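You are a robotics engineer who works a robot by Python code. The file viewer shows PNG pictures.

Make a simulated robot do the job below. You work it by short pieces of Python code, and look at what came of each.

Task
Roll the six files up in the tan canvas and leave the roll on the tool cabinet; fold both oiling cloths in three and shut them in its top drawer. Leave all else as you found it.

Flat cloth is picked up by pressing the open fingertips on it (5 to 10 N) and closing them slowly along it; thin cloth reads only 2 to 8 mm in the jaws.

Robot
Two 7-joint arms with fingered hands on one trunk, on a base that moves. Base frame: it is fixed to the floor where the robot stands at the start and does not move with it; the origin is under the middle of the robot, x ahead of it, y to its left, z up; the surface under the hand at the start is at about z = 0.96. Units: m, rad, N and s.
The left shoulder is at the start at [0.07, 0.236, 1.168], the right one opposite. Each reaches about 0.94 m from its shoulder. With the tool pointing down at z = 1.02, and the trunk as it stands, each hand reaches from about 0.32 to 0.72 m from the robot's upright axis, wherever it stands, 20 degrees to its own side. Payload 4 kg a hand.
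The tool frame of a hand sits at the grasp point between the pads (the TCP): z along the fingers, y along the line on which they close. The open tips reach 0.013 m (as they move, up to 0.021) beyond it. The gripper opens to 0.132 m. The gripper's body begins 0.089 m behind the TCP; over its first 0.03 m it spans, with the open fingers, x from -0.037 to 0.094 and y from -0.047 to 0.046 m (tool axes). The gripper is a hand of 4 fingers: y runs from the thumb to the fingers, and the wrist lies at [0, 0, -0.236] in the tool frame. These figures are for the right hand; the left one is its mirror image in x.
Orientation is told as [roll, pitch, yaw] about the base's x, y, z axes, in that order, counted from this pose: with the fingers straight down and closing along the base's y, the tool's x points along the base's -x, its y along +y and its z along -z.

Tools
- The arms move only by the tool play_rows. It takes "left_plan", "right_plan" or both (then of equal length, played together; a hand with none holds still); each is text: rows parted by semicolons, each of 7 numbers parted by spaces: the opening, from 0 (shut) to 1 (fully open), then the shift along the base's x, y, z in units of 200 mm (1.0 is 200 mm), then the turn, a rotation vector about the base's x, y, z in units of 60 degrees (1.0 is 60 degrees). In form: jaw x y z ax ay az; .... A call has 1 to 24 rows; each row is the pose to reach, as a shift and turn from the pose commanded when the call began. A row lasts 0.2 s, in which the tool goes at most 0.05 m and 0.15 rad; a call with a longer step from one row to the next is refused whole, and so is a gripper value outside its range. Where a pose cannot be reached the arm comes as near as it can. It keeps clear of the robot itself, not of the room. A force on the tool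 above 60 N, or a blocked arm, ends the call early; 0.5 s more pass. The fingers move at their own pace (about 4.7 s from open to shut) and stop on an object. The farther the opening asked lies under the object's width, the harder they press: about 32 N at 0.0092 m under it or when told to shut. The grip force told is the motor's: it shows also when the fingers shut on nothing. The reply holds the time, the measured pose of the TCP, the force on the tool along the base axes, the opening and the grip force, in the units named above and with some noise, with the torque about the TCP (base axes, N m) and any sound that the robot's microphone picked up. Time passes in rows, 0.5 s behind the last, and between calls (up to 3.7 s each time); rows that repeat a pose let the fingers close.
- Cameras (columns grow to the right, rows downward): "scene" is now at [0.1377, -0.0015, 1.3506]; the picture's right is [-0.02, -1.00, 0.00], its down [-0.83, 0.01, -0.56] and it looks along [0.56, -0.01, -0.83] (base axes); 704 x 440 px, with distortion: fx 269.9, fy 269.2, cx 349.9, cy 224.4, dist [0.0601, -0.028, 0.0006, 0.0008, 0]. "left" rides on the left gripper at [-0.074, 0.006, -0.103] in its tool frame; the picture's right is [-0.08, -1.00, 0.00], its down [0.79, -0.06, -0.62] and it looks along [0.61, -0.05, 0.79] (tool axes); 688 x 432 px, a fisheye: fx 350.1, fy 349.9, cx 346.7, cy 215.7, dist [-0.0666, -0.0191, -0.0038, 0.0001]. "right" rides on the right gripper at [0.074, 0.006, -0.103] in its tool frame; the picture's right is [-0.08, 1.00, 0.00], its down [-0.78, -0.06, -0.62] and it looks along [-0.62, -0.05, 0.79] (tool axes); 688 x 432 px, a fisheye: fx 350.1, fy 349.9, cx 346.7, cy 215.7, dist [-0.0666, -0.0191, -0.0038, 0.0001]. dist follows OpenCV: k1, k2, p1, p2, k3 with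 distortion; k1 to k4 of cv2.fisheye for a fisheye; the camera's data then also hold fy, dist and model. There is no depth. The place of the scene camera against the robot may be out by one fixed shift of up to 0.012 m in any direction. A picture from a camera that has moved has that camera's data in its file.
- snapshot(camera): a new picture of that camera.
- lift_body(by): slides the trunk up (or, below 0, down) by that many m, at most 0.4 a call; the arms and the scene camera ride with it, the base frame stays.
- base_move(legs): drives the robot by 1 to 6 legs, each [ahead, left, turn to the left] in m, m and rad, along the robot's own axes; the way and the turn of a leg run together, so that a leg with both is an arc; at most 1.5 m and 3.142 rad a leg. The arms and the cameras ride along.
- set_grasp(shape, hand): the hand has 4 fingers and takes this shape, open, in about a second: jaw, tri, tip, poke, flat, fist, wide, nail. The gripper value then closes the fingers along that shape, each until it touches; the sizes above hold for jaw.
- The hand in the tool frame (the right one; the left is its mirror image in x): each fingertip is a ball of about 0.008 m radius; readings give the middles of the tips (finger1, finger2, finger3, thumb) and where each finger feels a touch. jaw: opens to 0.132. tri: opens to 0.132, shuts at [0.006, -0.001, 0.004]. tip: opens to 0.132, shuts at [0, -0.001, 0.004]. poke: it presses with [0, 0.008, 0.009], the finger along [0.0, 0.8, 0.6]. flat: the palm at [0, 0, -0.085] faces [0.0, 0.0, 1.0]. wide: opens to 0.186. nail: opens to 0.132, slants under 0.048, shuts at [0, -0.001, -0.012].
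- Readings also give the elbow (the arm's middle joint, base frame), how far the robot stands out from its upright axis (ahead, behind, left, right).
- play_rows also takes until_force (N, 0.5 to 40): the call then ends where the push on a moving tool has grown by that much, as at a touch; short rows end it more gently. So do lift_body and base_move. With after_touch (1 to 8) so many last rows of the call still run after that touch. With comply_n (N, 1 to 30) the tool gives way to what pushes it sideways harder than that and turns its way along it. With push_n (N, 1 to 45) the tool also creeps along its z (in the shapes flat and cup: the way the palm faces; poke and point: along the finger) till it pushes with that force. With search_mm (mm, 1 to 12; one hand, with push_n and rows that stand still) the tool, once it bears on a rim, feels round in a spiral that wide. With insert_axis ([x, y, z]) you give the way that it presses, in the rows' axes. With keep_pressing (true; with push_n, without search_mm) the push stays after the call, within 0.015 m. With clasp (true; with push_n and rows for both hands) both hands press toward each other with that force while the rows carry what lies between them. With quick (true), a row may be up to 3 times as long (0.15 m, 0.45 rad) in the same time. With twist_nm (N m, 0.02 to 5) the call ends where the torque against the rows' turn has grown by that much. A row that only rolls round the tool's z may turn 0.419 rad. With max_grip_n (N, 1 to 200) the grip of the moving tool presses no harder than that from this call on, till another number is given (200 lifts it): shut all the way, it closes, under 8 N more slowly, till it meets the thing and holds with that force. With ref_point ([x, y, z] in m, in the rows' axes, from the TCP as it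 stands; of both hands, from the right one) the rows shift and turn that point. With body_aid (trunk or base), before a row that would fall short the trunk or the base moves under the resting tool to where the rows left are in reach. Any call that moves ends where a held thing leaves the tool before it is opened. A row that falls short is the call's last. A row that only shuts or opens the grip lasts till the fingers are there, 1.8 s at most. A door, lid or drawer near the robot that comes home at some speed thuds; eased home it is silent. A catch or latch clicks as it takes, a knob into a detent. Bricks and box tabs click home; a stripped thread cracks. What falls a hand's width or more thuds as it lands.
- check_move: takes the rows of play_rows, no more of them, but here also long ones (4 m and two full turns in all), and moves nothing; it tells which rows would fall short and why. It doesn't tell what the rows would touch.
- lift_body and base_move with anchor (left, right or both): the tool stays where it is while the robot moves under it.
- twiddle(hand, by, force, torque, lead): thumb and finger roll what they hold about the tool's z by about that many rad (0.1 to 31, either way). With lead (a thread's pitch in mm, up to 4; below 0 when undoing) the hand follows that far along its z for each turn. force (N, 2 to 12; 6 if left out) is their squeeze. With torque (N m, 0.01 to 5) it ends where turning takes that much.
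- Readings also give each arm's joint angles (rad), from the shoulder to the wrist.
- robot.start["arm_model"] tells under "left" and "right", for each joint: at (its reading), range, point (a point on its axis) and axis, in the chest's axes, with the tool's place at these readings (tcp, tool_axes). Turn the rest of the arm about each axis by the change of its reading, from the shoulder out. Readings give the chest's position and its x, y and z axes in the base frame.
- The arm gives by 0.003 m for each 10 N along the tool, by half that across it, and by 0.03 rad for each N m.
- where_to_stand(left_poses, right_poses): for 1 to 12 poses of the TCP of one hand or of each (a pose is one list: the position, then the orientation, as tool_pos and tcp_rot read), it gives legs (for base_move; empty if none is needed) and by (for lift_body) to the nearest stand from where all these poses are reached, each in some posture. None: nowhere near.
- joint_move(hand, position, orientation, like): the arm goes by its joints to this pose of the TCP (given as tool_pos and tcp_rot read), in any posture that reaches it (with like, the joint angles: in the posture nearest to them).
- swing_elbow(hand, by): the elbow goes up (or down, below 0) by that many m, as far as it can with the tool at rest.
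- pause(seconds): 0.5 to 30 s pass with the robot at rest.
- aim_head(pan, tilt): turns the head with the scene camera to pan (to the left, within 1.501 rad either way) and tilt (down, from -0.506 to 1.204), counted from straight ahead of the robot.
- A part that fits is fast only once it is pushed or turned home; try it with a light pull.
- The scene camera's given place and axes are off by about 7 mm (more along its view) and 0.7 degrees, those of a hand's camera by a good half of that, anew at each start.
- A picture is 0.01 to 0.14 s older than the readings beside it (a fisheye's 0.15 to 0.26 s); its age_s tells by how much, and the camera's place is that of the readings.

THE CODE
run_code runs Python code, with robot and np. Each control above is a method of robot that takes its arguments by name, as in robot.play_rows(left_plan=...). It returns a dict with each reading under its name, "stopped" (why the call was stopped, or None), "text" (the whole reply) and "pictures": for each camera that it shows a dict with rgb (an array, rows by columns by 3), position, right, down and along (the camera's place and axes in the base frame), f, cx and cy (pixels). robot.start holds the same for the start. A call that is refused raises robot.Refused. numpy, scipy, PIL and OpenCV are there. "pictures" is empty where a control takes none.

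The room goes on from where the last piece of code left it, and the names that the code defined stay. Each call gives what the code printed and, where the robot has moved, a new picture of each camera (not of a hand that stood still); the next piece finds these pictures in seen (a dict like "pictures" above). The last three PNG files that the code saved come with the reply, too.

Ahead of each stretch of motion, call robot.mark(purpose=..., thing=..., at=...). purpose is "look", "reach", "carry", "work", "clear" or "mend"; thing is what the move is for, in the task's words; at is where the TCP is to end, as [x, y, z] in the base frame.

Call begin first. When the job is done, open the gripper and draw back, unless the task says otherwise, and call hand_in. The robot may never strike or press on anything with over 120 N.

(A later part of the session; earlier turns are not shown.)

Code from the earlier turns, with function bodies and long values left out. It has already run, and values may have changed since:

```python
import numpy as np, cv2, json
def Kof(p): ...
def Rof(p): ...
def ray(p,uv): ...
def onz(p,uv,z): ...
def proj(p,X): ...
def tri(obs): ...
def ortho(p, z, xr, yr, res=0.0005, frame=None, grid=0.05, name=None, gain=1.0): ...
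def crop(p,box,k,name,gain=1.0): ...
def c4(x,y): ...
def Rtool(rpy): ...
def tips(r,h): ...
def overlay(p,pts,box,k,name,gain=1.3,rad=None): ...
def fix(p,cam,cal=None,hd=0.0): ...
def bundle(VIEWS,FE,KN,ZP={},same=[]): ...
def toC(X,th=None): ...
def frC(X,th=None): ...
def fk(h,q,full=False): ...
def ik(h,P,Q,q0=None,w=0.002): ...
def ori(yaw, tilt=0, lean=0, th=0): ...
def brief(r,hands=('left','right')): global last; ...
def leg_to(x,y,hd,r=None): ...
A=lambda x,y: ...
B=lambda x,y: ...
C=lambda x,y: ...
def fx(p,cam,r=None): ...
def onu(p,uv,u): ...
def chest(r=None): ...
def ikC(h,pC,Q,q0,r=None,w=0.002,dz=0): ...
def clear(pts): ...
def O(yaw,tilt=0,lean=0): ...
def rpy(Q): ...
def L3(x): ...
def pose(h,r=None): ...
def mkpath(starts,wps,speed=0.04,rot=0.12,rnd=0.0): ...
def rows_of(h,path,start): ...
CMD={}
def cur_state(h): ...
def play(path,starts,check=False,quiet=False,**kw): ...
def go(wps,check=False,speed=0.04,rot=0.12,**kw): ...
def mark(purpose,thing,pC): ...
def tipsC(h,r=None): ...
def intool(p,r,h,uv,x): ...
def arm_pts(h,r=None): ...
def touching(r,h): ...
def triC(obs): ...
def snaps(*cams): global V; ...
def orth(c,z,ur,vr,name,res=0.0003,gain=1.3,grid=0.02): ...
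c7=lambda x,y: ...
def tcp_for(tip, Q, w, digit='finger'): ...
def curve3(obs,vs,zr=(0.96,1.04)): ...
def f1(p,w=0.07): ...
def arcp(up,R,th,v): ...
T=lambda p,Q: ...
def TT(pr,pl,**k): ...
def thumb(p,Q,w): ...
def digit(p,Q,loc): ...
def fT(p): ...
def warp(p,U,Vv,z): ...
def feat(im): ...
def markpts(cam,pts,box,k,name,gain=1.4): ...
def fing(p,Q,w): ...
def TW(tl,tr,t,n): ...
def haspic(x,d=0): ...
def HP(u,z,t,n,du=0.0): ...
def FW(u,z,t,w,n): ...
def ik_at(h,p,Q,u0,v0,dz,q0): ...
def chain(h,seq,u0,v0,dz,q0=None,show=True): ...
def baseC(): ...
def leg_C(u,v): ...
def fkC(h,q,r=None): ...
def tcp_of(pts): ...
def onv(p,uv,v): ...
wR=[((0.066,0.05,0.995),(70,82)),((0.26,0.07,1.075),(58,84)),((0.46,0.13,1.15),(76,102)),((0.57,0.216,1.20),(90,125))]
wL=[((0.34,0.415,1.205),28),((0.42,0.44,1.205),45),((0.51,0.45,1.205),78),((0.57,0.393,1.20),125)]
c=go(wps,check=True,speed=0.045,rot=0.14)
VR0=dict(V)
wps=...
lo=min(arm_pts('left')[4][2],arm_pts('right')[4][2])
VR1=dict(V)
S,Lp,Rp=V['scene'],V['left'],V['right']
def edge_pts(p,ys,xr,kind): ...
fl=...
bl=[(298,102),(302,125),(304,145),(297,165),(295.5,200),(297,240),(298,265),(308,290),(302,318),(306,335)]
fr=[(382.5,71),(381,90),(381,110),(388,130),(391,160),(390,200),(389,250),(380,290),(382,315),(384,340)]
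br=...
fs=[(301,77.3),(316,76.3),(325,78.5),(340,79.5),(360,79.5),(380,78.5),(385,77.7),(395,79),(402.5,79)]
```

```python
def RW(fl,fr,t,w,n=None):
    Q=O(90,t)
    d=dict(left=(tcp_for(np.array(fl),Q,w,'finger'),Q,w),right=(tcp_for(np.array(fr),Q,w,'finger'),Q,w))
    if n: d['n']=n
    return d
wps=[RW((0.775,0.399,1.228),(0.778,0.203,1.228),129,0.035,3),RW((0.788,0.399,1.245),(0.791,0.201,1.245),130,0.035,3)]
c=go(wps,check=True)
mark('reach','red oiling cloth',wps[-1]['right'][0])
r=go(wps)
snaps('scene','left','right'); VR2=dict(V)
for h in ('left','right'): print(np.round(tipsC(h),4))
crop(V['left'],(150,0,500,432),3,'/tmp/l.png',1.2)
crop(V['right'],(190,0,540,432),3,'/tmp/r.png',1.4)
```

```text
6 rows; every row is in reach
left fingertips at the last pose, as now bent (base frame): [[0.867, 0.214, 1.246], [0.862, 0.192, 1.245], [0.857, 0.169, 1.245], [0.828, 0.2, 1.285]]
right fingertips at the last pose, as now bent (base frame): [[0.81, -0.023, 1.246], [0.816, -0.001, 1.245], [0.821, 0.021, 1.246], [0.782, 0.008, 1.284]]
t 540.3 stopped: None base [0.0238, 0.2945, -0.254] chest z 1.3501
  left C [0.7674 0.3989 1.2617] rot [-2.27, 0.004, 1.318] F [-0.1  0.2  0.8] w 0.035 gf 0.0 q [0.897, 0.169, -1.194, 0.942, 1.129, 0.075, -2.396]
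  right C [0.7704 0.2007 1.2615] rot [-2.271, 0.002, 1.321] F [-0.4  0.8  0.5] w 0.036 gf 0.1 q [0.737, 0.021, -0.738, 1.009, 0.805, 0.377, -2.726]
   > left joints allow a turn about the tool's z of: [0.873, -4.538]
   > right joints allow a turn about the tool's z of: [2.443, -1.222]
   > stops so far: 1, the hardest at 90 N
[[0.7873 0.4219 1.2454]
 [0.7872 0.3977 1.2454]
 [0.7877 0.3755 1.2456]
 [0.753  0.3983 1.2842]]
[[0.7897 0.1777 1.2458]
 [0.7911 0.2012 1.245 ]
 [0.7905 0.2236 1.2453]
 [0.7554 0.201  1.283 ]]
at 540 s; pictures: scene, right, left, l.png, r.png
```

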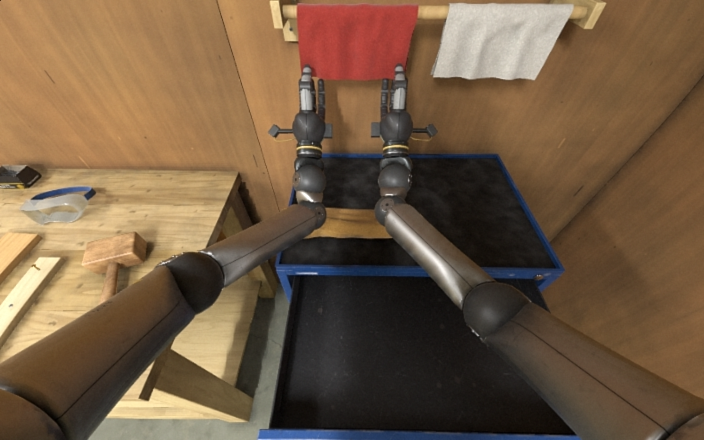

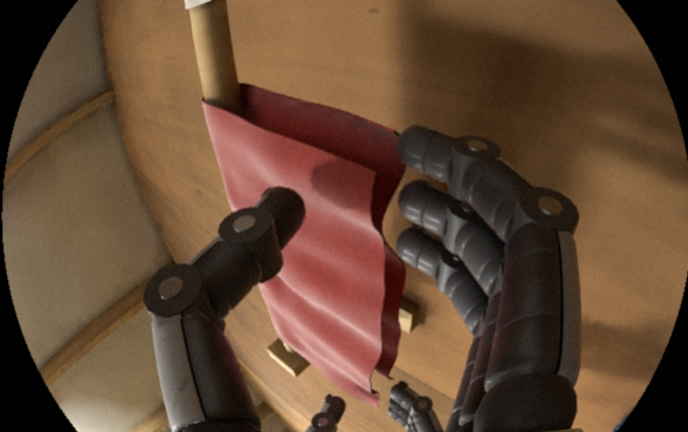

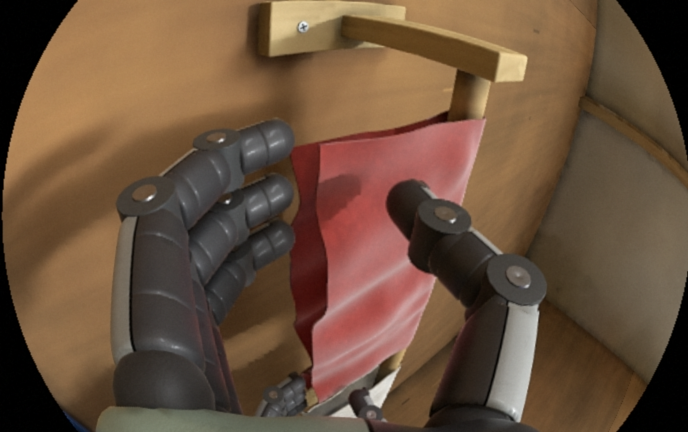

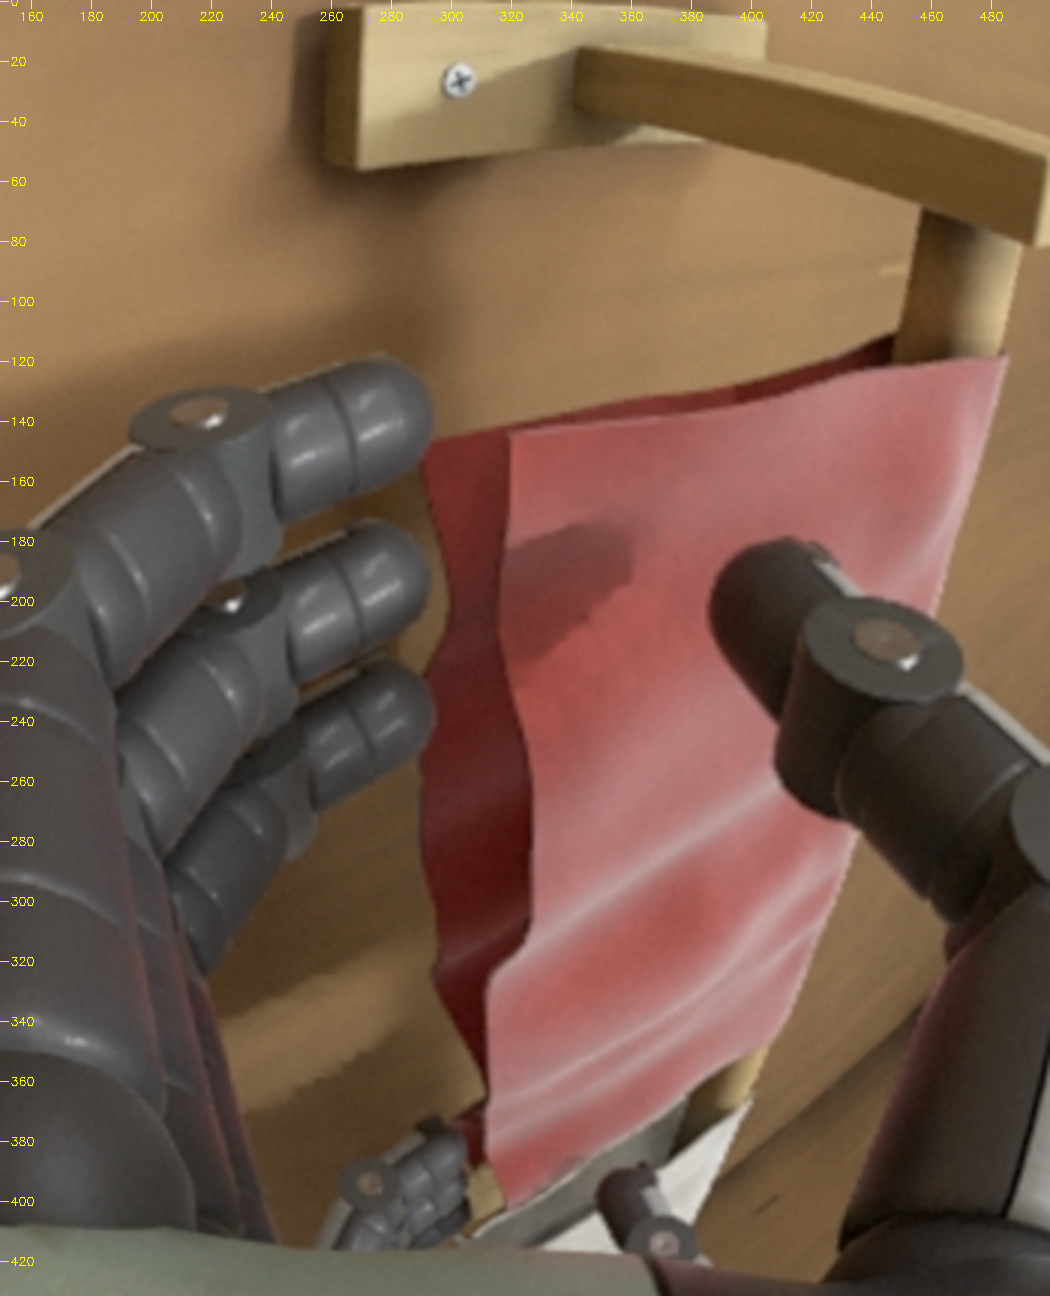

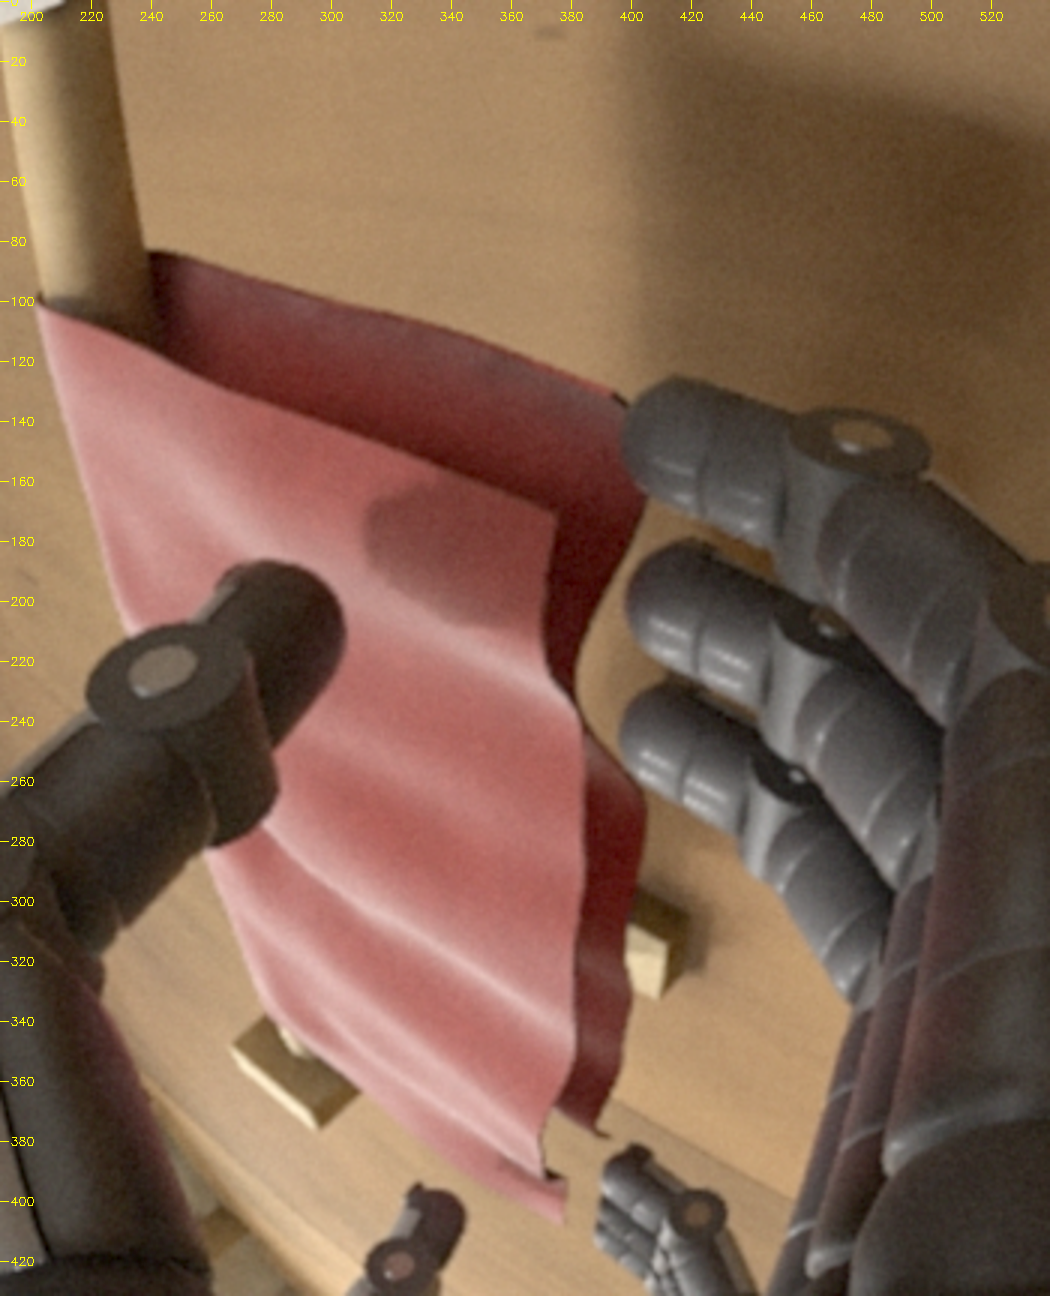

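```python
L1,L2,R1_,R2_=VR1['left'],VR2['left'],VR1['right'],VR2['right']
a=triC([(L1,(316.5,93)),(L2,(319.7,144.3)),(VR0['left'],(268.5,47))]); print('L front',a)
b=triC([(L1,(298,102)),(L2,(289,147))]); print('L back',b)
c_=triC([(R1_,(382.5,71)),(R2_,(375.3,171))]); print('R front',c_)
d_=triC([(R1_,(392,51)),(R2_,(394,131))]); print('R back',d_)
fl=[(319.7,144.3),(319,170),(316,195),(317,215),(322,235),(326,260),(327,290)]
bl=[(290,150),(296,175),(299.5,195),(298,213),(292,228),(290,260),(290,290)]
fr=[(375.3,171),(372,195),(370,215),(375,228),(383,240),(384,260),(384,290)]
br=[(394,131),(404,150),(404,168),(394,192),(385,210),(381.5,228),(385,242),(398,258),(405,272),(402,295)]
for nm,p,pts,z in (('front L',L2,fl,1.258),('back L',L2,bl,1.262),('front R',R2_,fr,1.258),('back R',R2_,br,1.262)):
    print(nm,[np.round(toC(onz(p,uv,z))[:2],3).tolist() for uv in pts])
for h,p,px in (('left',L2,[(275,139),(274,194),(276,240)]),('right',R2_,[(418,146),(419,200),(416,246)])):
    print(h,[np.round(proj(p,frC(t)),1).tolist() for t in tipsC(h)],px)
```

```text
L front (array([0.7851, 0.4144, 1.2624]), [0.0013, 0.0003, 0.0016])
L back (array([0.8152, 0.3995, 1.2683]), [0.0005, 0.0005])
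R front (array([0.7796, 0.185 , 1.2566]), [0.0008, 0.0008])
R back (array([0.7983, 0.1777, 1.2609]), [0.0007, 0.0007])
front L [[0.779, 0.418], [0.779, 0.408], [0.78, 0.396], [0.779, 0.387], [0.775, 0.379], [0.771, 0.367], [0.769, 0.349]]
back L [[0.805, 0.404], [0.8, 0.393], [0.797, 0.384], [0.798, 0.374], [0.804, 0.361], [0.807, 0.335], [0.809, 0.308]]
front R [[0.783, 0.187], [0.78, 0.197], [0.778, 0.205], [0.781, 0.214], [0.787, 0.224], [0.788, 0.238], [0.788, 0.26]]
back R [[0.801, 0.179], [0.809, 0.191], [0.809, 0.2], [0.801, 0.209], [0.794, 0.214], [0.792, 0.223], [0.794, 0.233], [0.806, 0.254], [0.815, 0.273], [0.813, 0.293]]
left [[[277.2, 135.6]], [[278.7, 192.8]], [[280.2, 235.5]], [[412.6, 202.5]]] [(275, 139), (274, 194), (276, 240)]
right [[[415.0, 149.0]], [[416.4, 202.4]], [[411.9, 245.4]], [[280.8, 214.2]]] [(418, 146), (419, 200), (416, 246)]
at 540 s; pictures: none, as the robot has not moved
```

```python
wps=[RW((0.7915,0.399,1.252),(0.7892,0.201,1.250),130,0.035,1),RW((0.7915,0.399,1.277),(0.7892,0.201,1.274),130,0.033,5)]
mark('reach','red oiling cloth',wps[-1]['right'][0])
r=go(wps)
snaps('scene','left','right')
for h in ('left','right'): print(np.round(tipsC(h),4))
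crop(V['left'],(150,60,500,432),3,'/tmp/l.png',1.2)
crop(V['right'],(190,60,540,432),3,'/tmp/r.png',1.4)
```

```text
t 541.9 stopped: None base [0.0238, 0.2945, -0.254] chest z 1.3501
  left C [0.7718 0.3989 1.2927] rot [-2.269, 0.004, 1.318] F [-0.3  0.   0.5] w 0.0338 gf 0.1 q [0.934, 0.201, -1.19, 1.018, 1.094, 0.021, -2.435]
  right C [0.769  0.2009 1.29  ] rot [-2.271, 0.002, 1.321] F [-0.3  0.9  0.4] w 0.0338 gf 0.0 q [0.752, 0.051, -0.752, 1.094, 0.789, 0.3, -2.758]
   > left joints allow a turn about the tool's z of: [0.873, -4.538]
   > right joints allow a turn about the tool's z of: [2.443, -1.222]
   > stops so far: 1, the hardest at 90 N
[[0.7917 0.4219 1.2764]
 [0.7914 0.3988 1.2771]
 [0.7918 0.3759 1.2765]
 [0.7574 0.3983 1.3153]]
[[0.7885 0.1783 1.2752]
 [0.7901 0.2014 1.2746]
 [0.7878 0.2242 1.2744]
 [0.755  0.201  1.3119]]
at 542 s; pictures: scene, right, left, l.png, r.png
```

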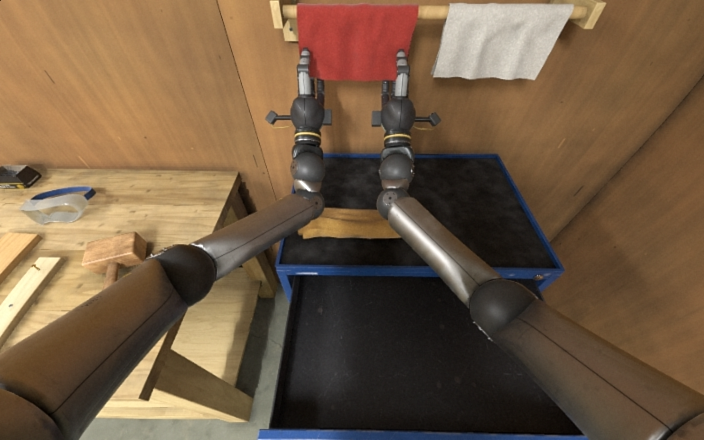

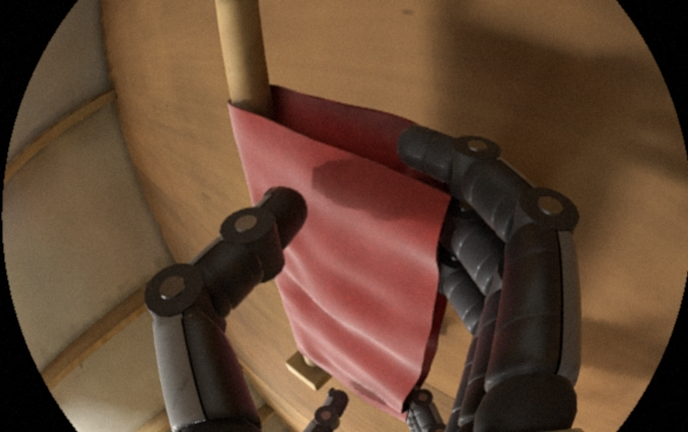

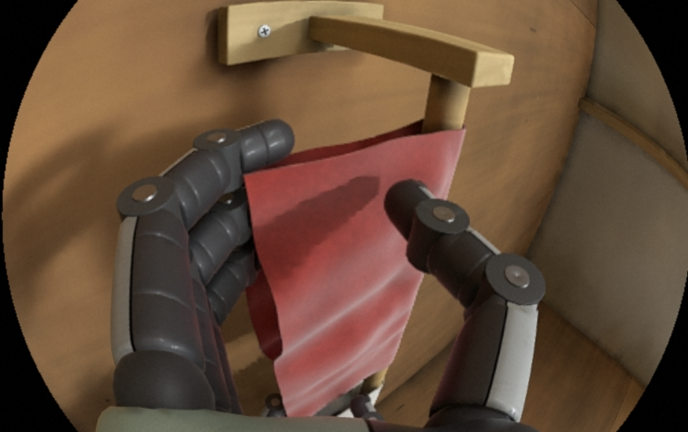

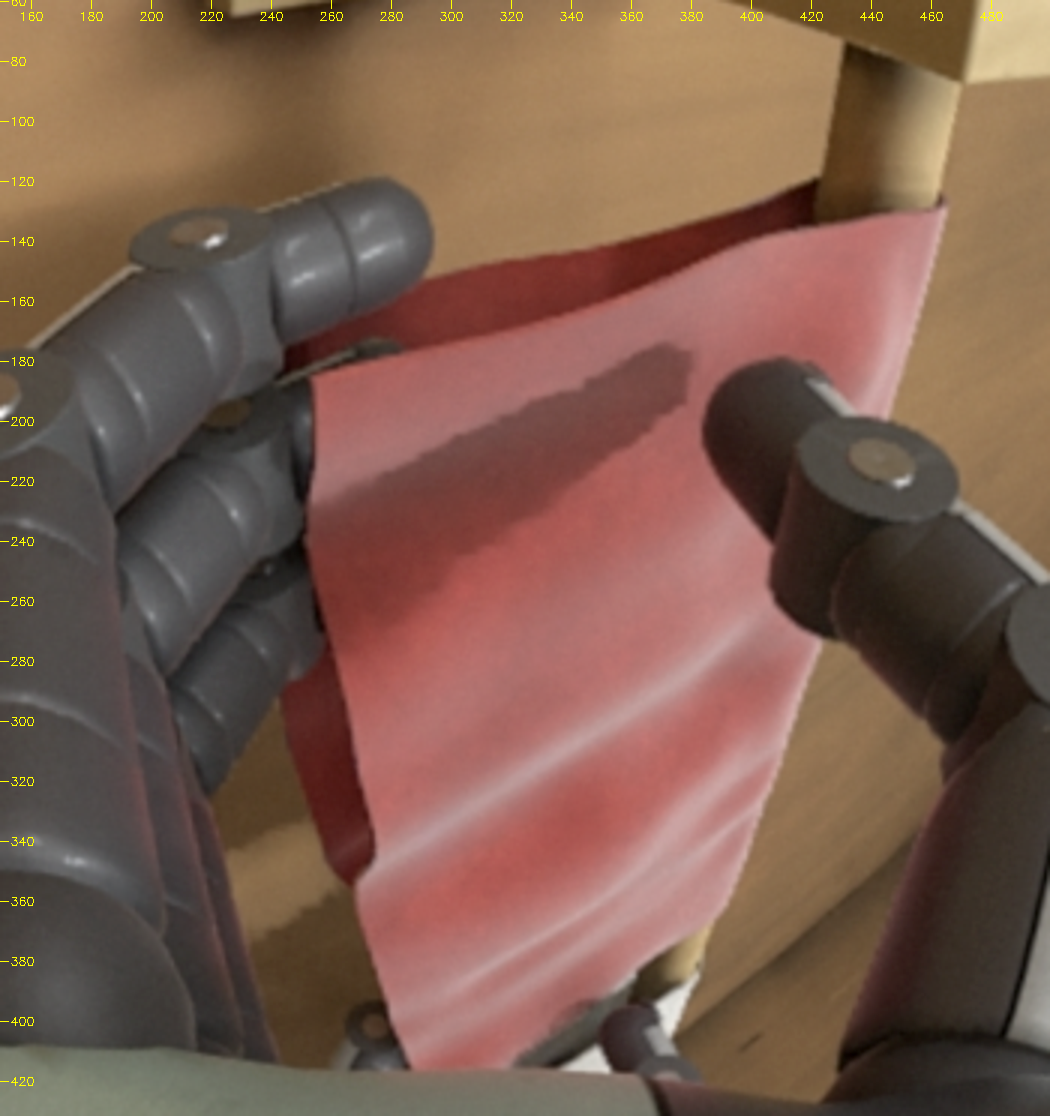

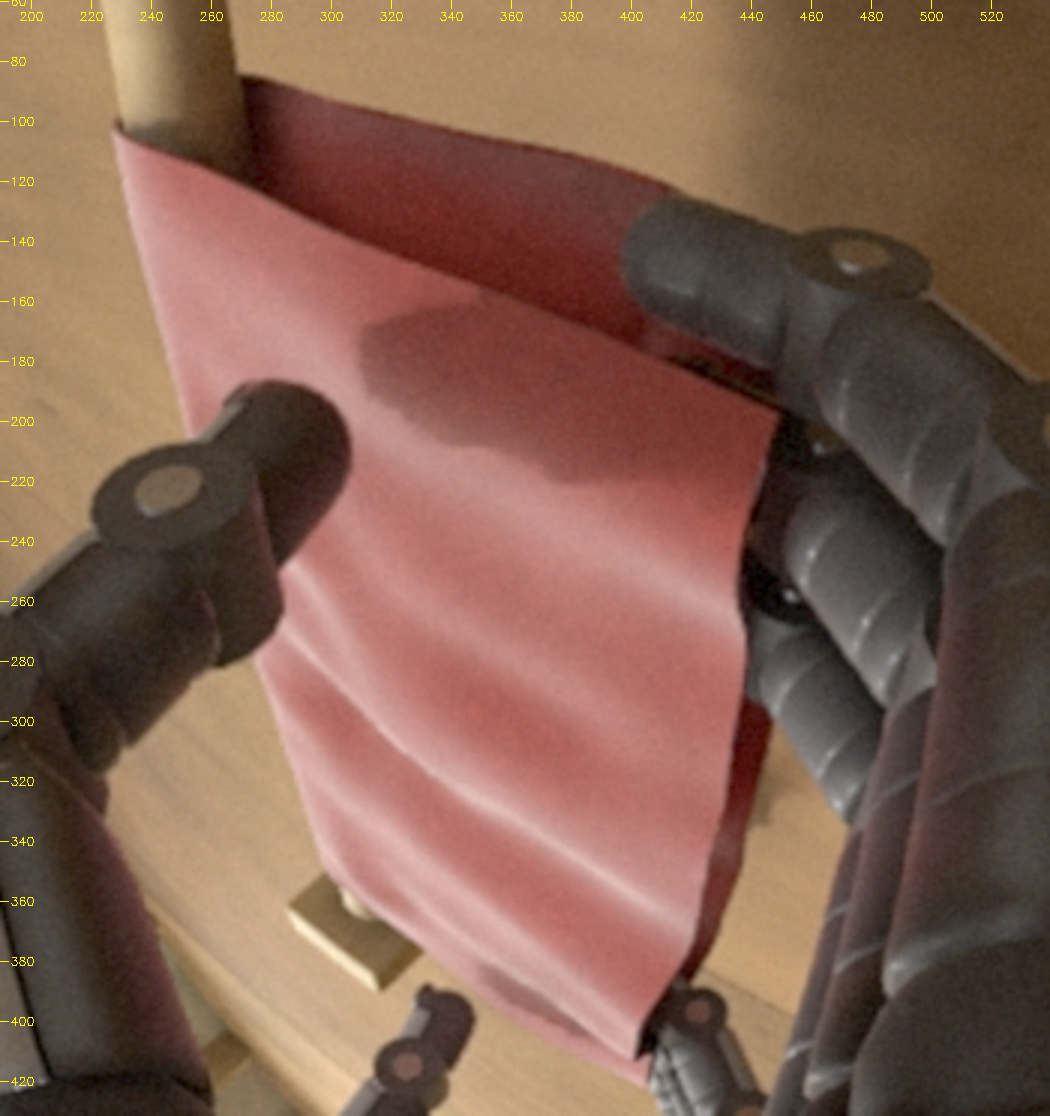

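```python
wps=[RW((0.790,0.397,1.277),(0.788,0.202,1.275),130,0.017,4),RW((0.788,0.396,1.277),(0.786,0.202,1.275),130,0.0,4),RW((0.788,0.396,1.277),(0.786,0.202,1.275),130,0.0,4)]
mark('reach','red oiling cloth',wps[-1]['right'][0])
r=go(wps,max_grip_n=9)
snaps('scene','left','right')
for h in ('left','right'): print(np.round(tipsC(h),4))
crop(V['left'],(150,60,500,432),3,'/tmp/l.png',1.2)
crop(V['right'],(190,60,540,432),3,'/tmp/r.png',1.4)
```

```text
t 545.9 stopped: None base [0.0238, 0.2945, -0.254] chest z 1.3501
  left C [0.7786 0.3964 1.2807] rot [-2.269, 0.004, 1.318] F [-0.2 -0.3  0.7] w 0.0 gf 9.4 q [0.93, 0.159, -1.18, 0.93, 1.096, 0.061, -2.4]
  right C [0.7771 0.2022 1.2779] rot [-2.271, 0.002, 1.321] F [-0.5  1.1  0.6] w 0.0 gf 8.9 q [0.764, 0.021, -0.74, 1.011, 0.792, 0.351, -2.731]
   > left_mean force: [-0.09, 0.15, 0.73]
   > right_mean force: [-0.27, 0.84, 0.58]
   > left joints allow a turn about the tool's z of: [1.222, -4.363]
   > right joints allow a turn about the tool's z of: [2.443, -1.222]
   > stops so far: 1, the hardest at 90 N
[[0.7797 0.4197 1.2838]
 [0.7909 0.396  1.2768]
 [0.778  0.3733 1.286 ]
 [0.7777 0.3963 1.2875]]
[[0.7775 0.1793 1.282 ]
 [0.788  0.202  1.2773]
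 [0.7783 0.2252 1.2829]
 [0.7761 0.202  1.2849]]
at 546 s; pictures: scene, right, left, l.png, r.png
```

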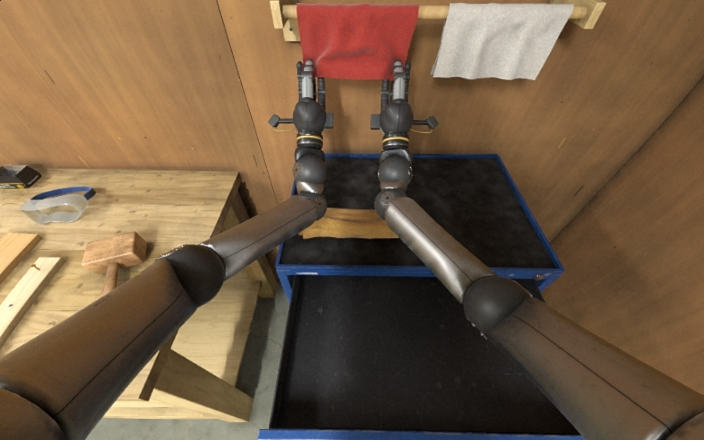

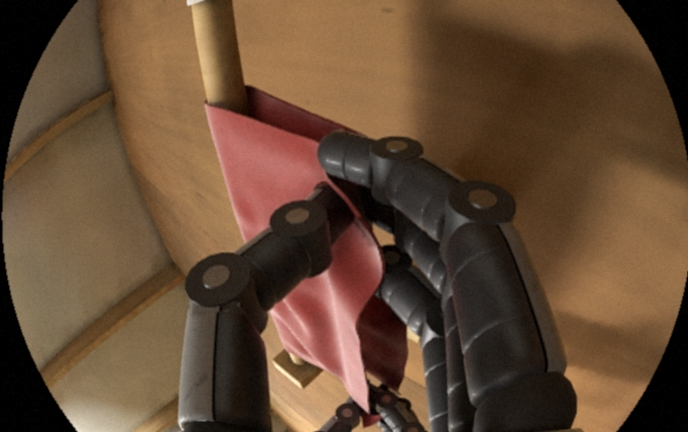

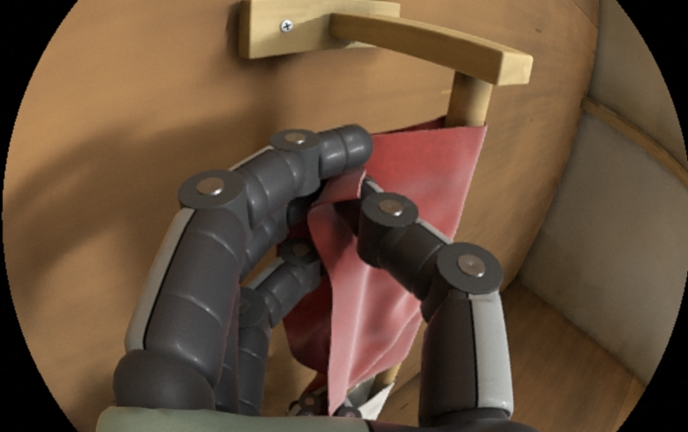

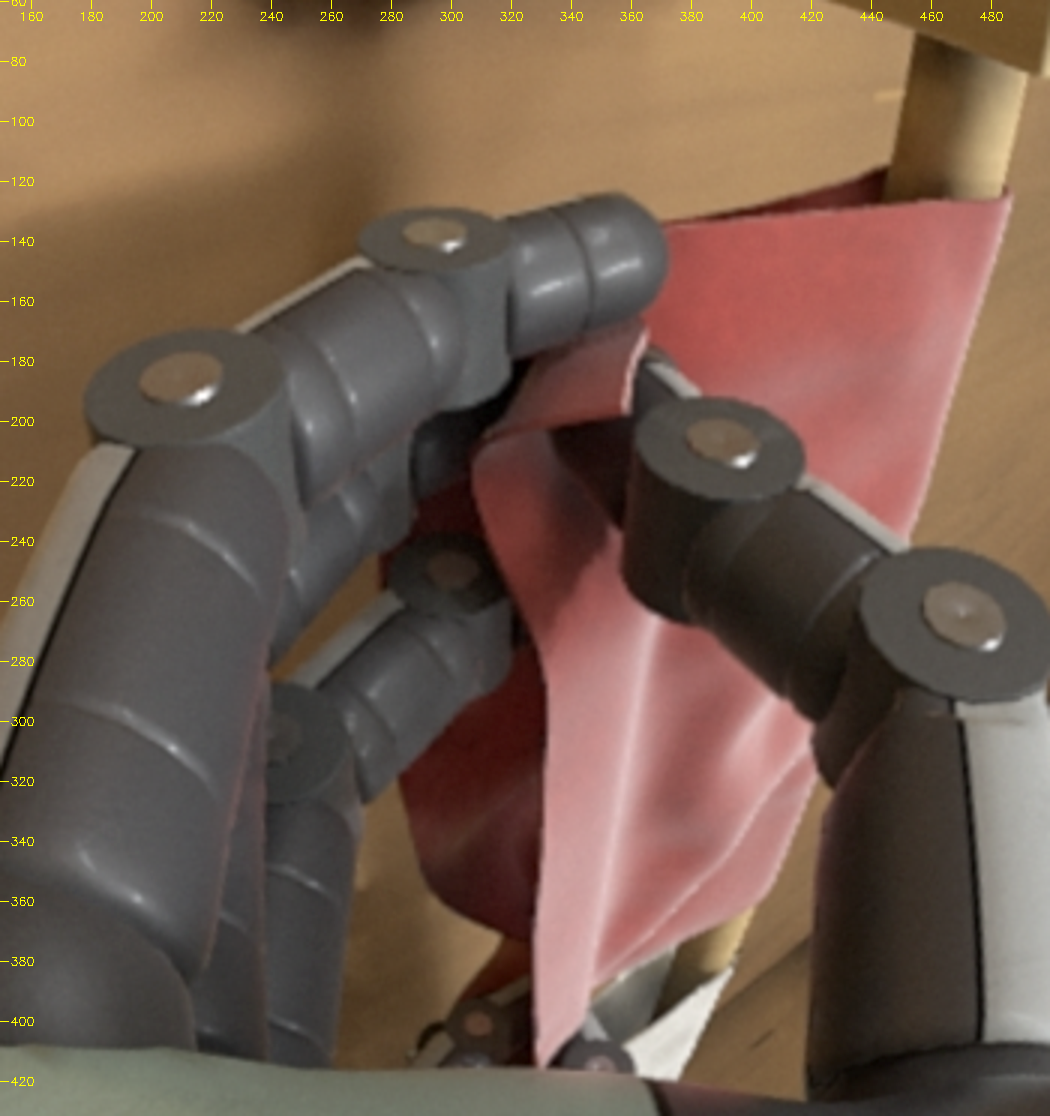

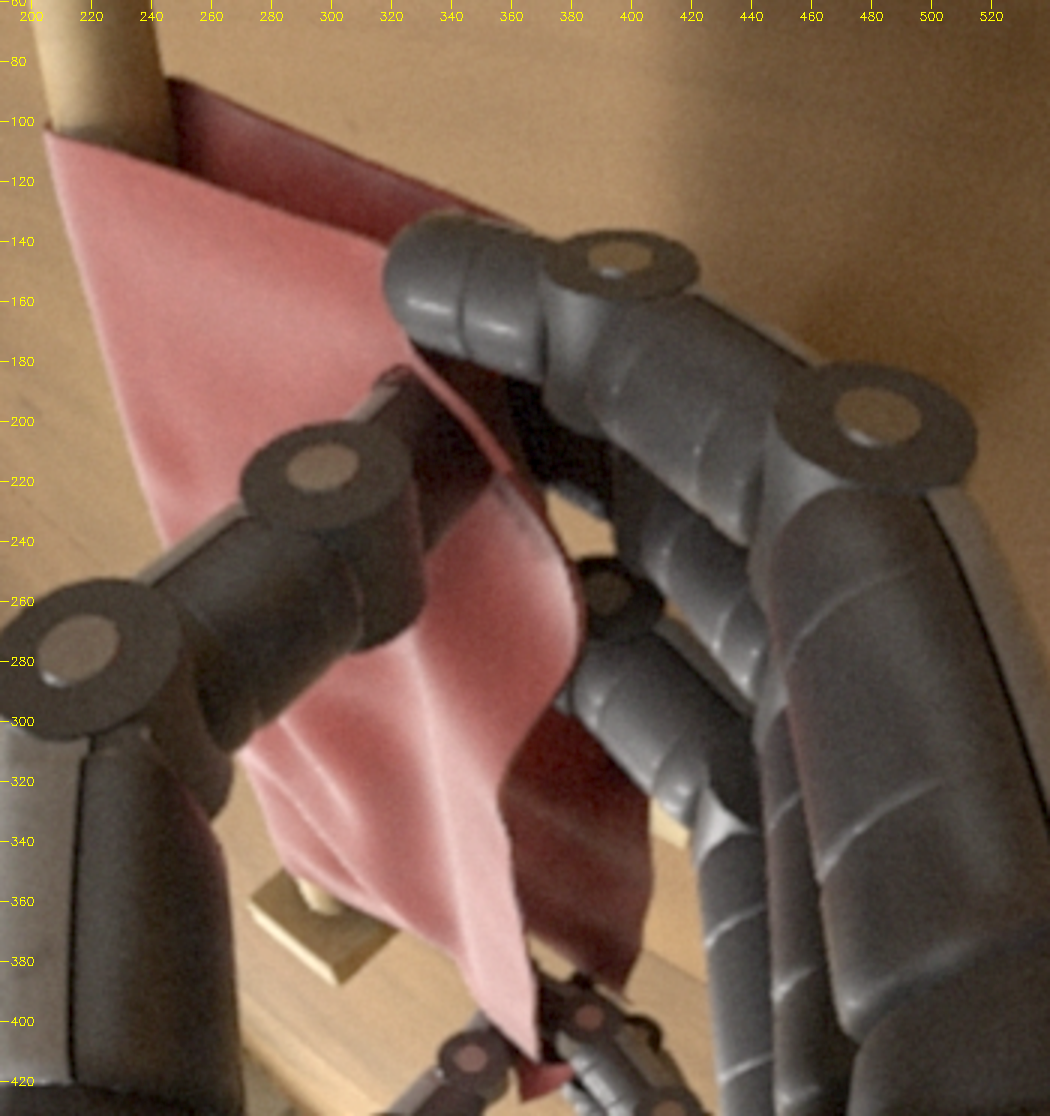

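```python
vl,vr=0.397,0.201
def HW(u,z,t,n=None,dv=0.0,w=0.0):
    d=dict(left=(np.array([u,vl+dv,z]),O(90,t),w),right=(np.array([u,vr-dv,z]),O(90,t),w))
    if n: d['n']=n
    return d
wps=[HW(0.745,1.295,126,2),HW(0.705,1.345,117,3),HW(0.69,1.42,106,3),HW(0.69,1.49,98,3),HW(0.675,1.56,92,4),HW(0.65,1.59,90,3)]
c=go(wps,check=True)
if 'every row is in reach' in c['text']:
    mark('carry','red oiling cloth',wps[-1]['right'][0])
    r=go(wps)
    snaps('scene','left','right')
```

```text
18 rows; every row is in reach
left fingertips at the last pose, as now bent (base frame): [[0.736, 0.246, 1.593], [0.734, 0.222, 1.58], [0.725, 0.201, 1.595], [0.731, 0.223, 1.597]]
right fingertips at the last pose, as now bent (base frame): [[0.676, 0.011, 1.592], [0.687, 0.032, 1.582], [0.689, 0.055, 1.593], [0.683, 0.033, 1.597]]
t 550.1 stopped: None base [0.0238, 0.2945, -0.254] chest z 1.3507
  left C [0.6488 0.3971 1.5909] rot [-1.571, -0.002, 1.321] F [ 0.5 -0.2  1.2] w 0.0 gf 9.5 q [1.279, 0.159, -0.471, 1.861, 0.014, -1.527, -2.662]
  right C [0.6496 0.2008 1.5901] rot [-1.567, 0.0, 1.323] F [-0.1  1.7  0.5] w 0.0 gf 9.1 q [1.307, 0.154, -0.541, 1.834, 0.094, -1.527, -2.676]
   > left joints allow a turn about the tool's z of: [1.571, -6.283]
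   > right joints allow a turn about the tool's z of: [6.283, -1.745]
   > stops so far: 1, the hardest at 90 N
at 551 s; pictures: scene, right, left
```

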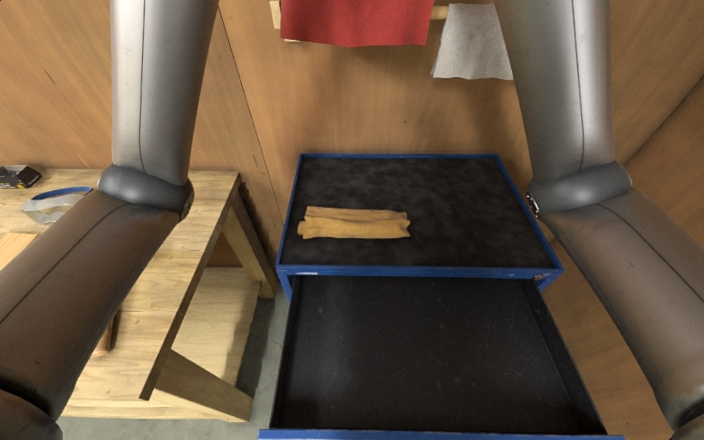

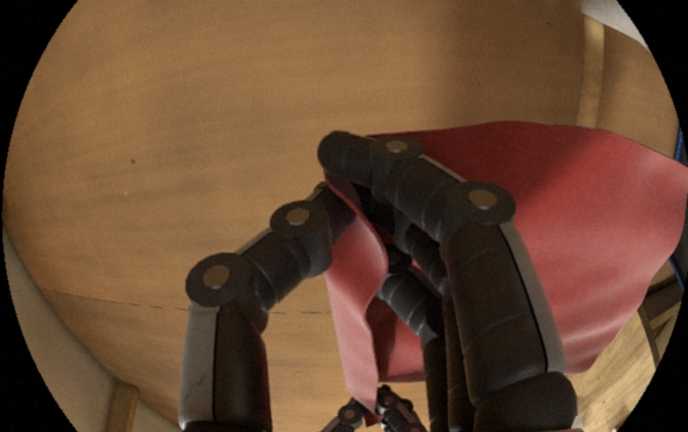

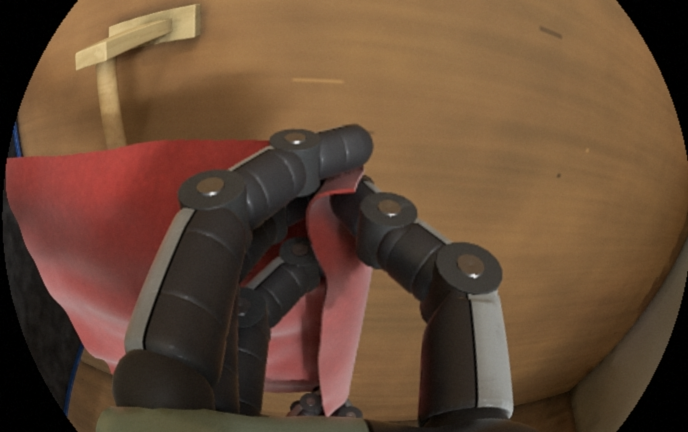

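```python
mark('carry','red oiling cloth',np.array([0.52,0.19,1.59]))
r=robot.base_move(legs=[leg_C(-0.177,0.283)]); brief(r); CMD.clear()
print(baseC())
vl,vr=0.382,0.186
wps=[HW(0.47,1.45,86),HW(0.405,1.29,78),HW(0.375,1.16,68,5),HW(0.372,1.135,64,2)]
c=go(wps,check=True,speed=0.035)
if 'every row is in reach' in c['text']:
    mark('carry','red oiling cloth',wps[-1]['right'][0])
    r=go(wps,speed=0.035)
    snaps('scene','left','right')
```

```text
t 552.7 stopped: None base [-0.1011, 0.3179, -0.249] chest z 1.3507
  left C [0.5196 0.3928 1.5915] rot [-1.572, -0.002, 1.328] F [ 1.3 -0.6  0.9] w 0.0 gf 9.0 q [1.279, 0.161, -0.473, 1.859, 0.014, -1.524, -2.66]
  right C [0.5216 0.1967 1.5907] rot [-1.569, 0.0, 1.328] F [-0.2  1.   0.8] w 0.0 gf 9.3 q [1.309, 0.154, -0.543, 1.831, 0.096, -1.525, -2.674]
   > stops so far: 1, the hardest at 90 N
(np.float64(-0.17662369486231824), np.float64(0.28299415261305794), np.float64(0.0010598247848743192))
17 rows; every row is in reach
left fingertips at the last pose, as now bent (base frame): [[0.465, 0.299, 1.135], [0.459, 0.277, 1.121], [0.455, 0.255, 1.136], [0.462, 0.277, 1.138]]
right fingertips at the last pose, as now bent (base frame): [[0.405, 0.065, 1.135], [0.411, 0.088, 1.124], [0.418, 0.11, 1.136], [0.414, 0.087, 1.139]]
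t 556.8 stopped: None base [-0.1008, 0.3179, -0.249] chest z 1.3509
  left C [0.3734 0.3822 1.1351] rot [-1.114, 0.0, 1.323] F [ 0.7 -0.2  1.3] w 0.0 gf 9.1 q [0.941, 0.761, -1.323, 2.391, -0.093, -1.613, -1.658]
  right C [0.3734 0.1867 1.1342] rot [-1.117, 0.002, 1.323] F [-0.2  1.2  0.4] w 0.0 gf 9.1 q [0.953, 0.759, -1.339, 2.389, -0.098, -1.616, -1.644]
   > left joints allow a turn about the tool's z of: [1.571, -4.887]
   > right joints allow a turn about the tool's z of: [4.887, -1.571]
   > stops so far: 1, the hardest at 90 N
at 557 s; pictures: scene, right, left
```

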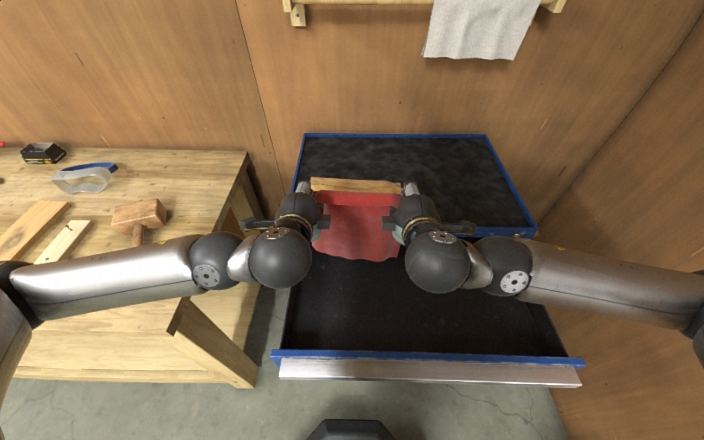

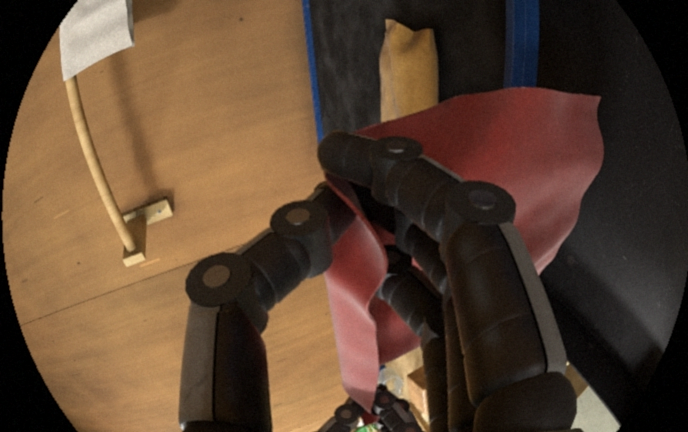

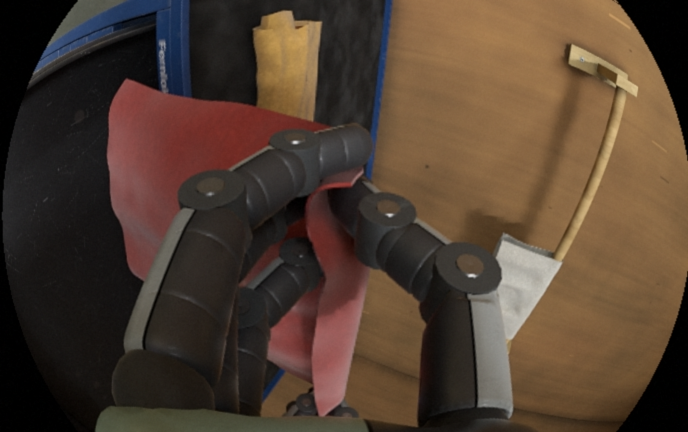

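```python
snaps('scene','left','right'); VC0=dict(V)
S,Lp,Rp=V['scene'],V['left'],V['right']
crop(S,(285,170,425,275),9,'/tmp/s.png',1.3)
crop(Lp,(90,60,400,300),4,'/tmp/l.png',1.4)
crop(Rp,(330,70,640,310),4,'/tmp/r.png',1.6)
for h in ('left','right'): print(np.round(tipsC(h),4))
```

```text
[[0.3768 0.4055 1.1354]
 [0.3747 0.3823 1.1202]
 [0.378  0.3591 1.1377]
 [0.3783 0.3825 1.1383]]
[[0.3773 0.1638 1.1356]
 [0.3772 0.1865 1.124 ]
 [0.3785 0.2097 1.1351]
 [0.3794 0.1865 1.138 ]]
at 558 s; pictures: s.png, l.png, r.png
```

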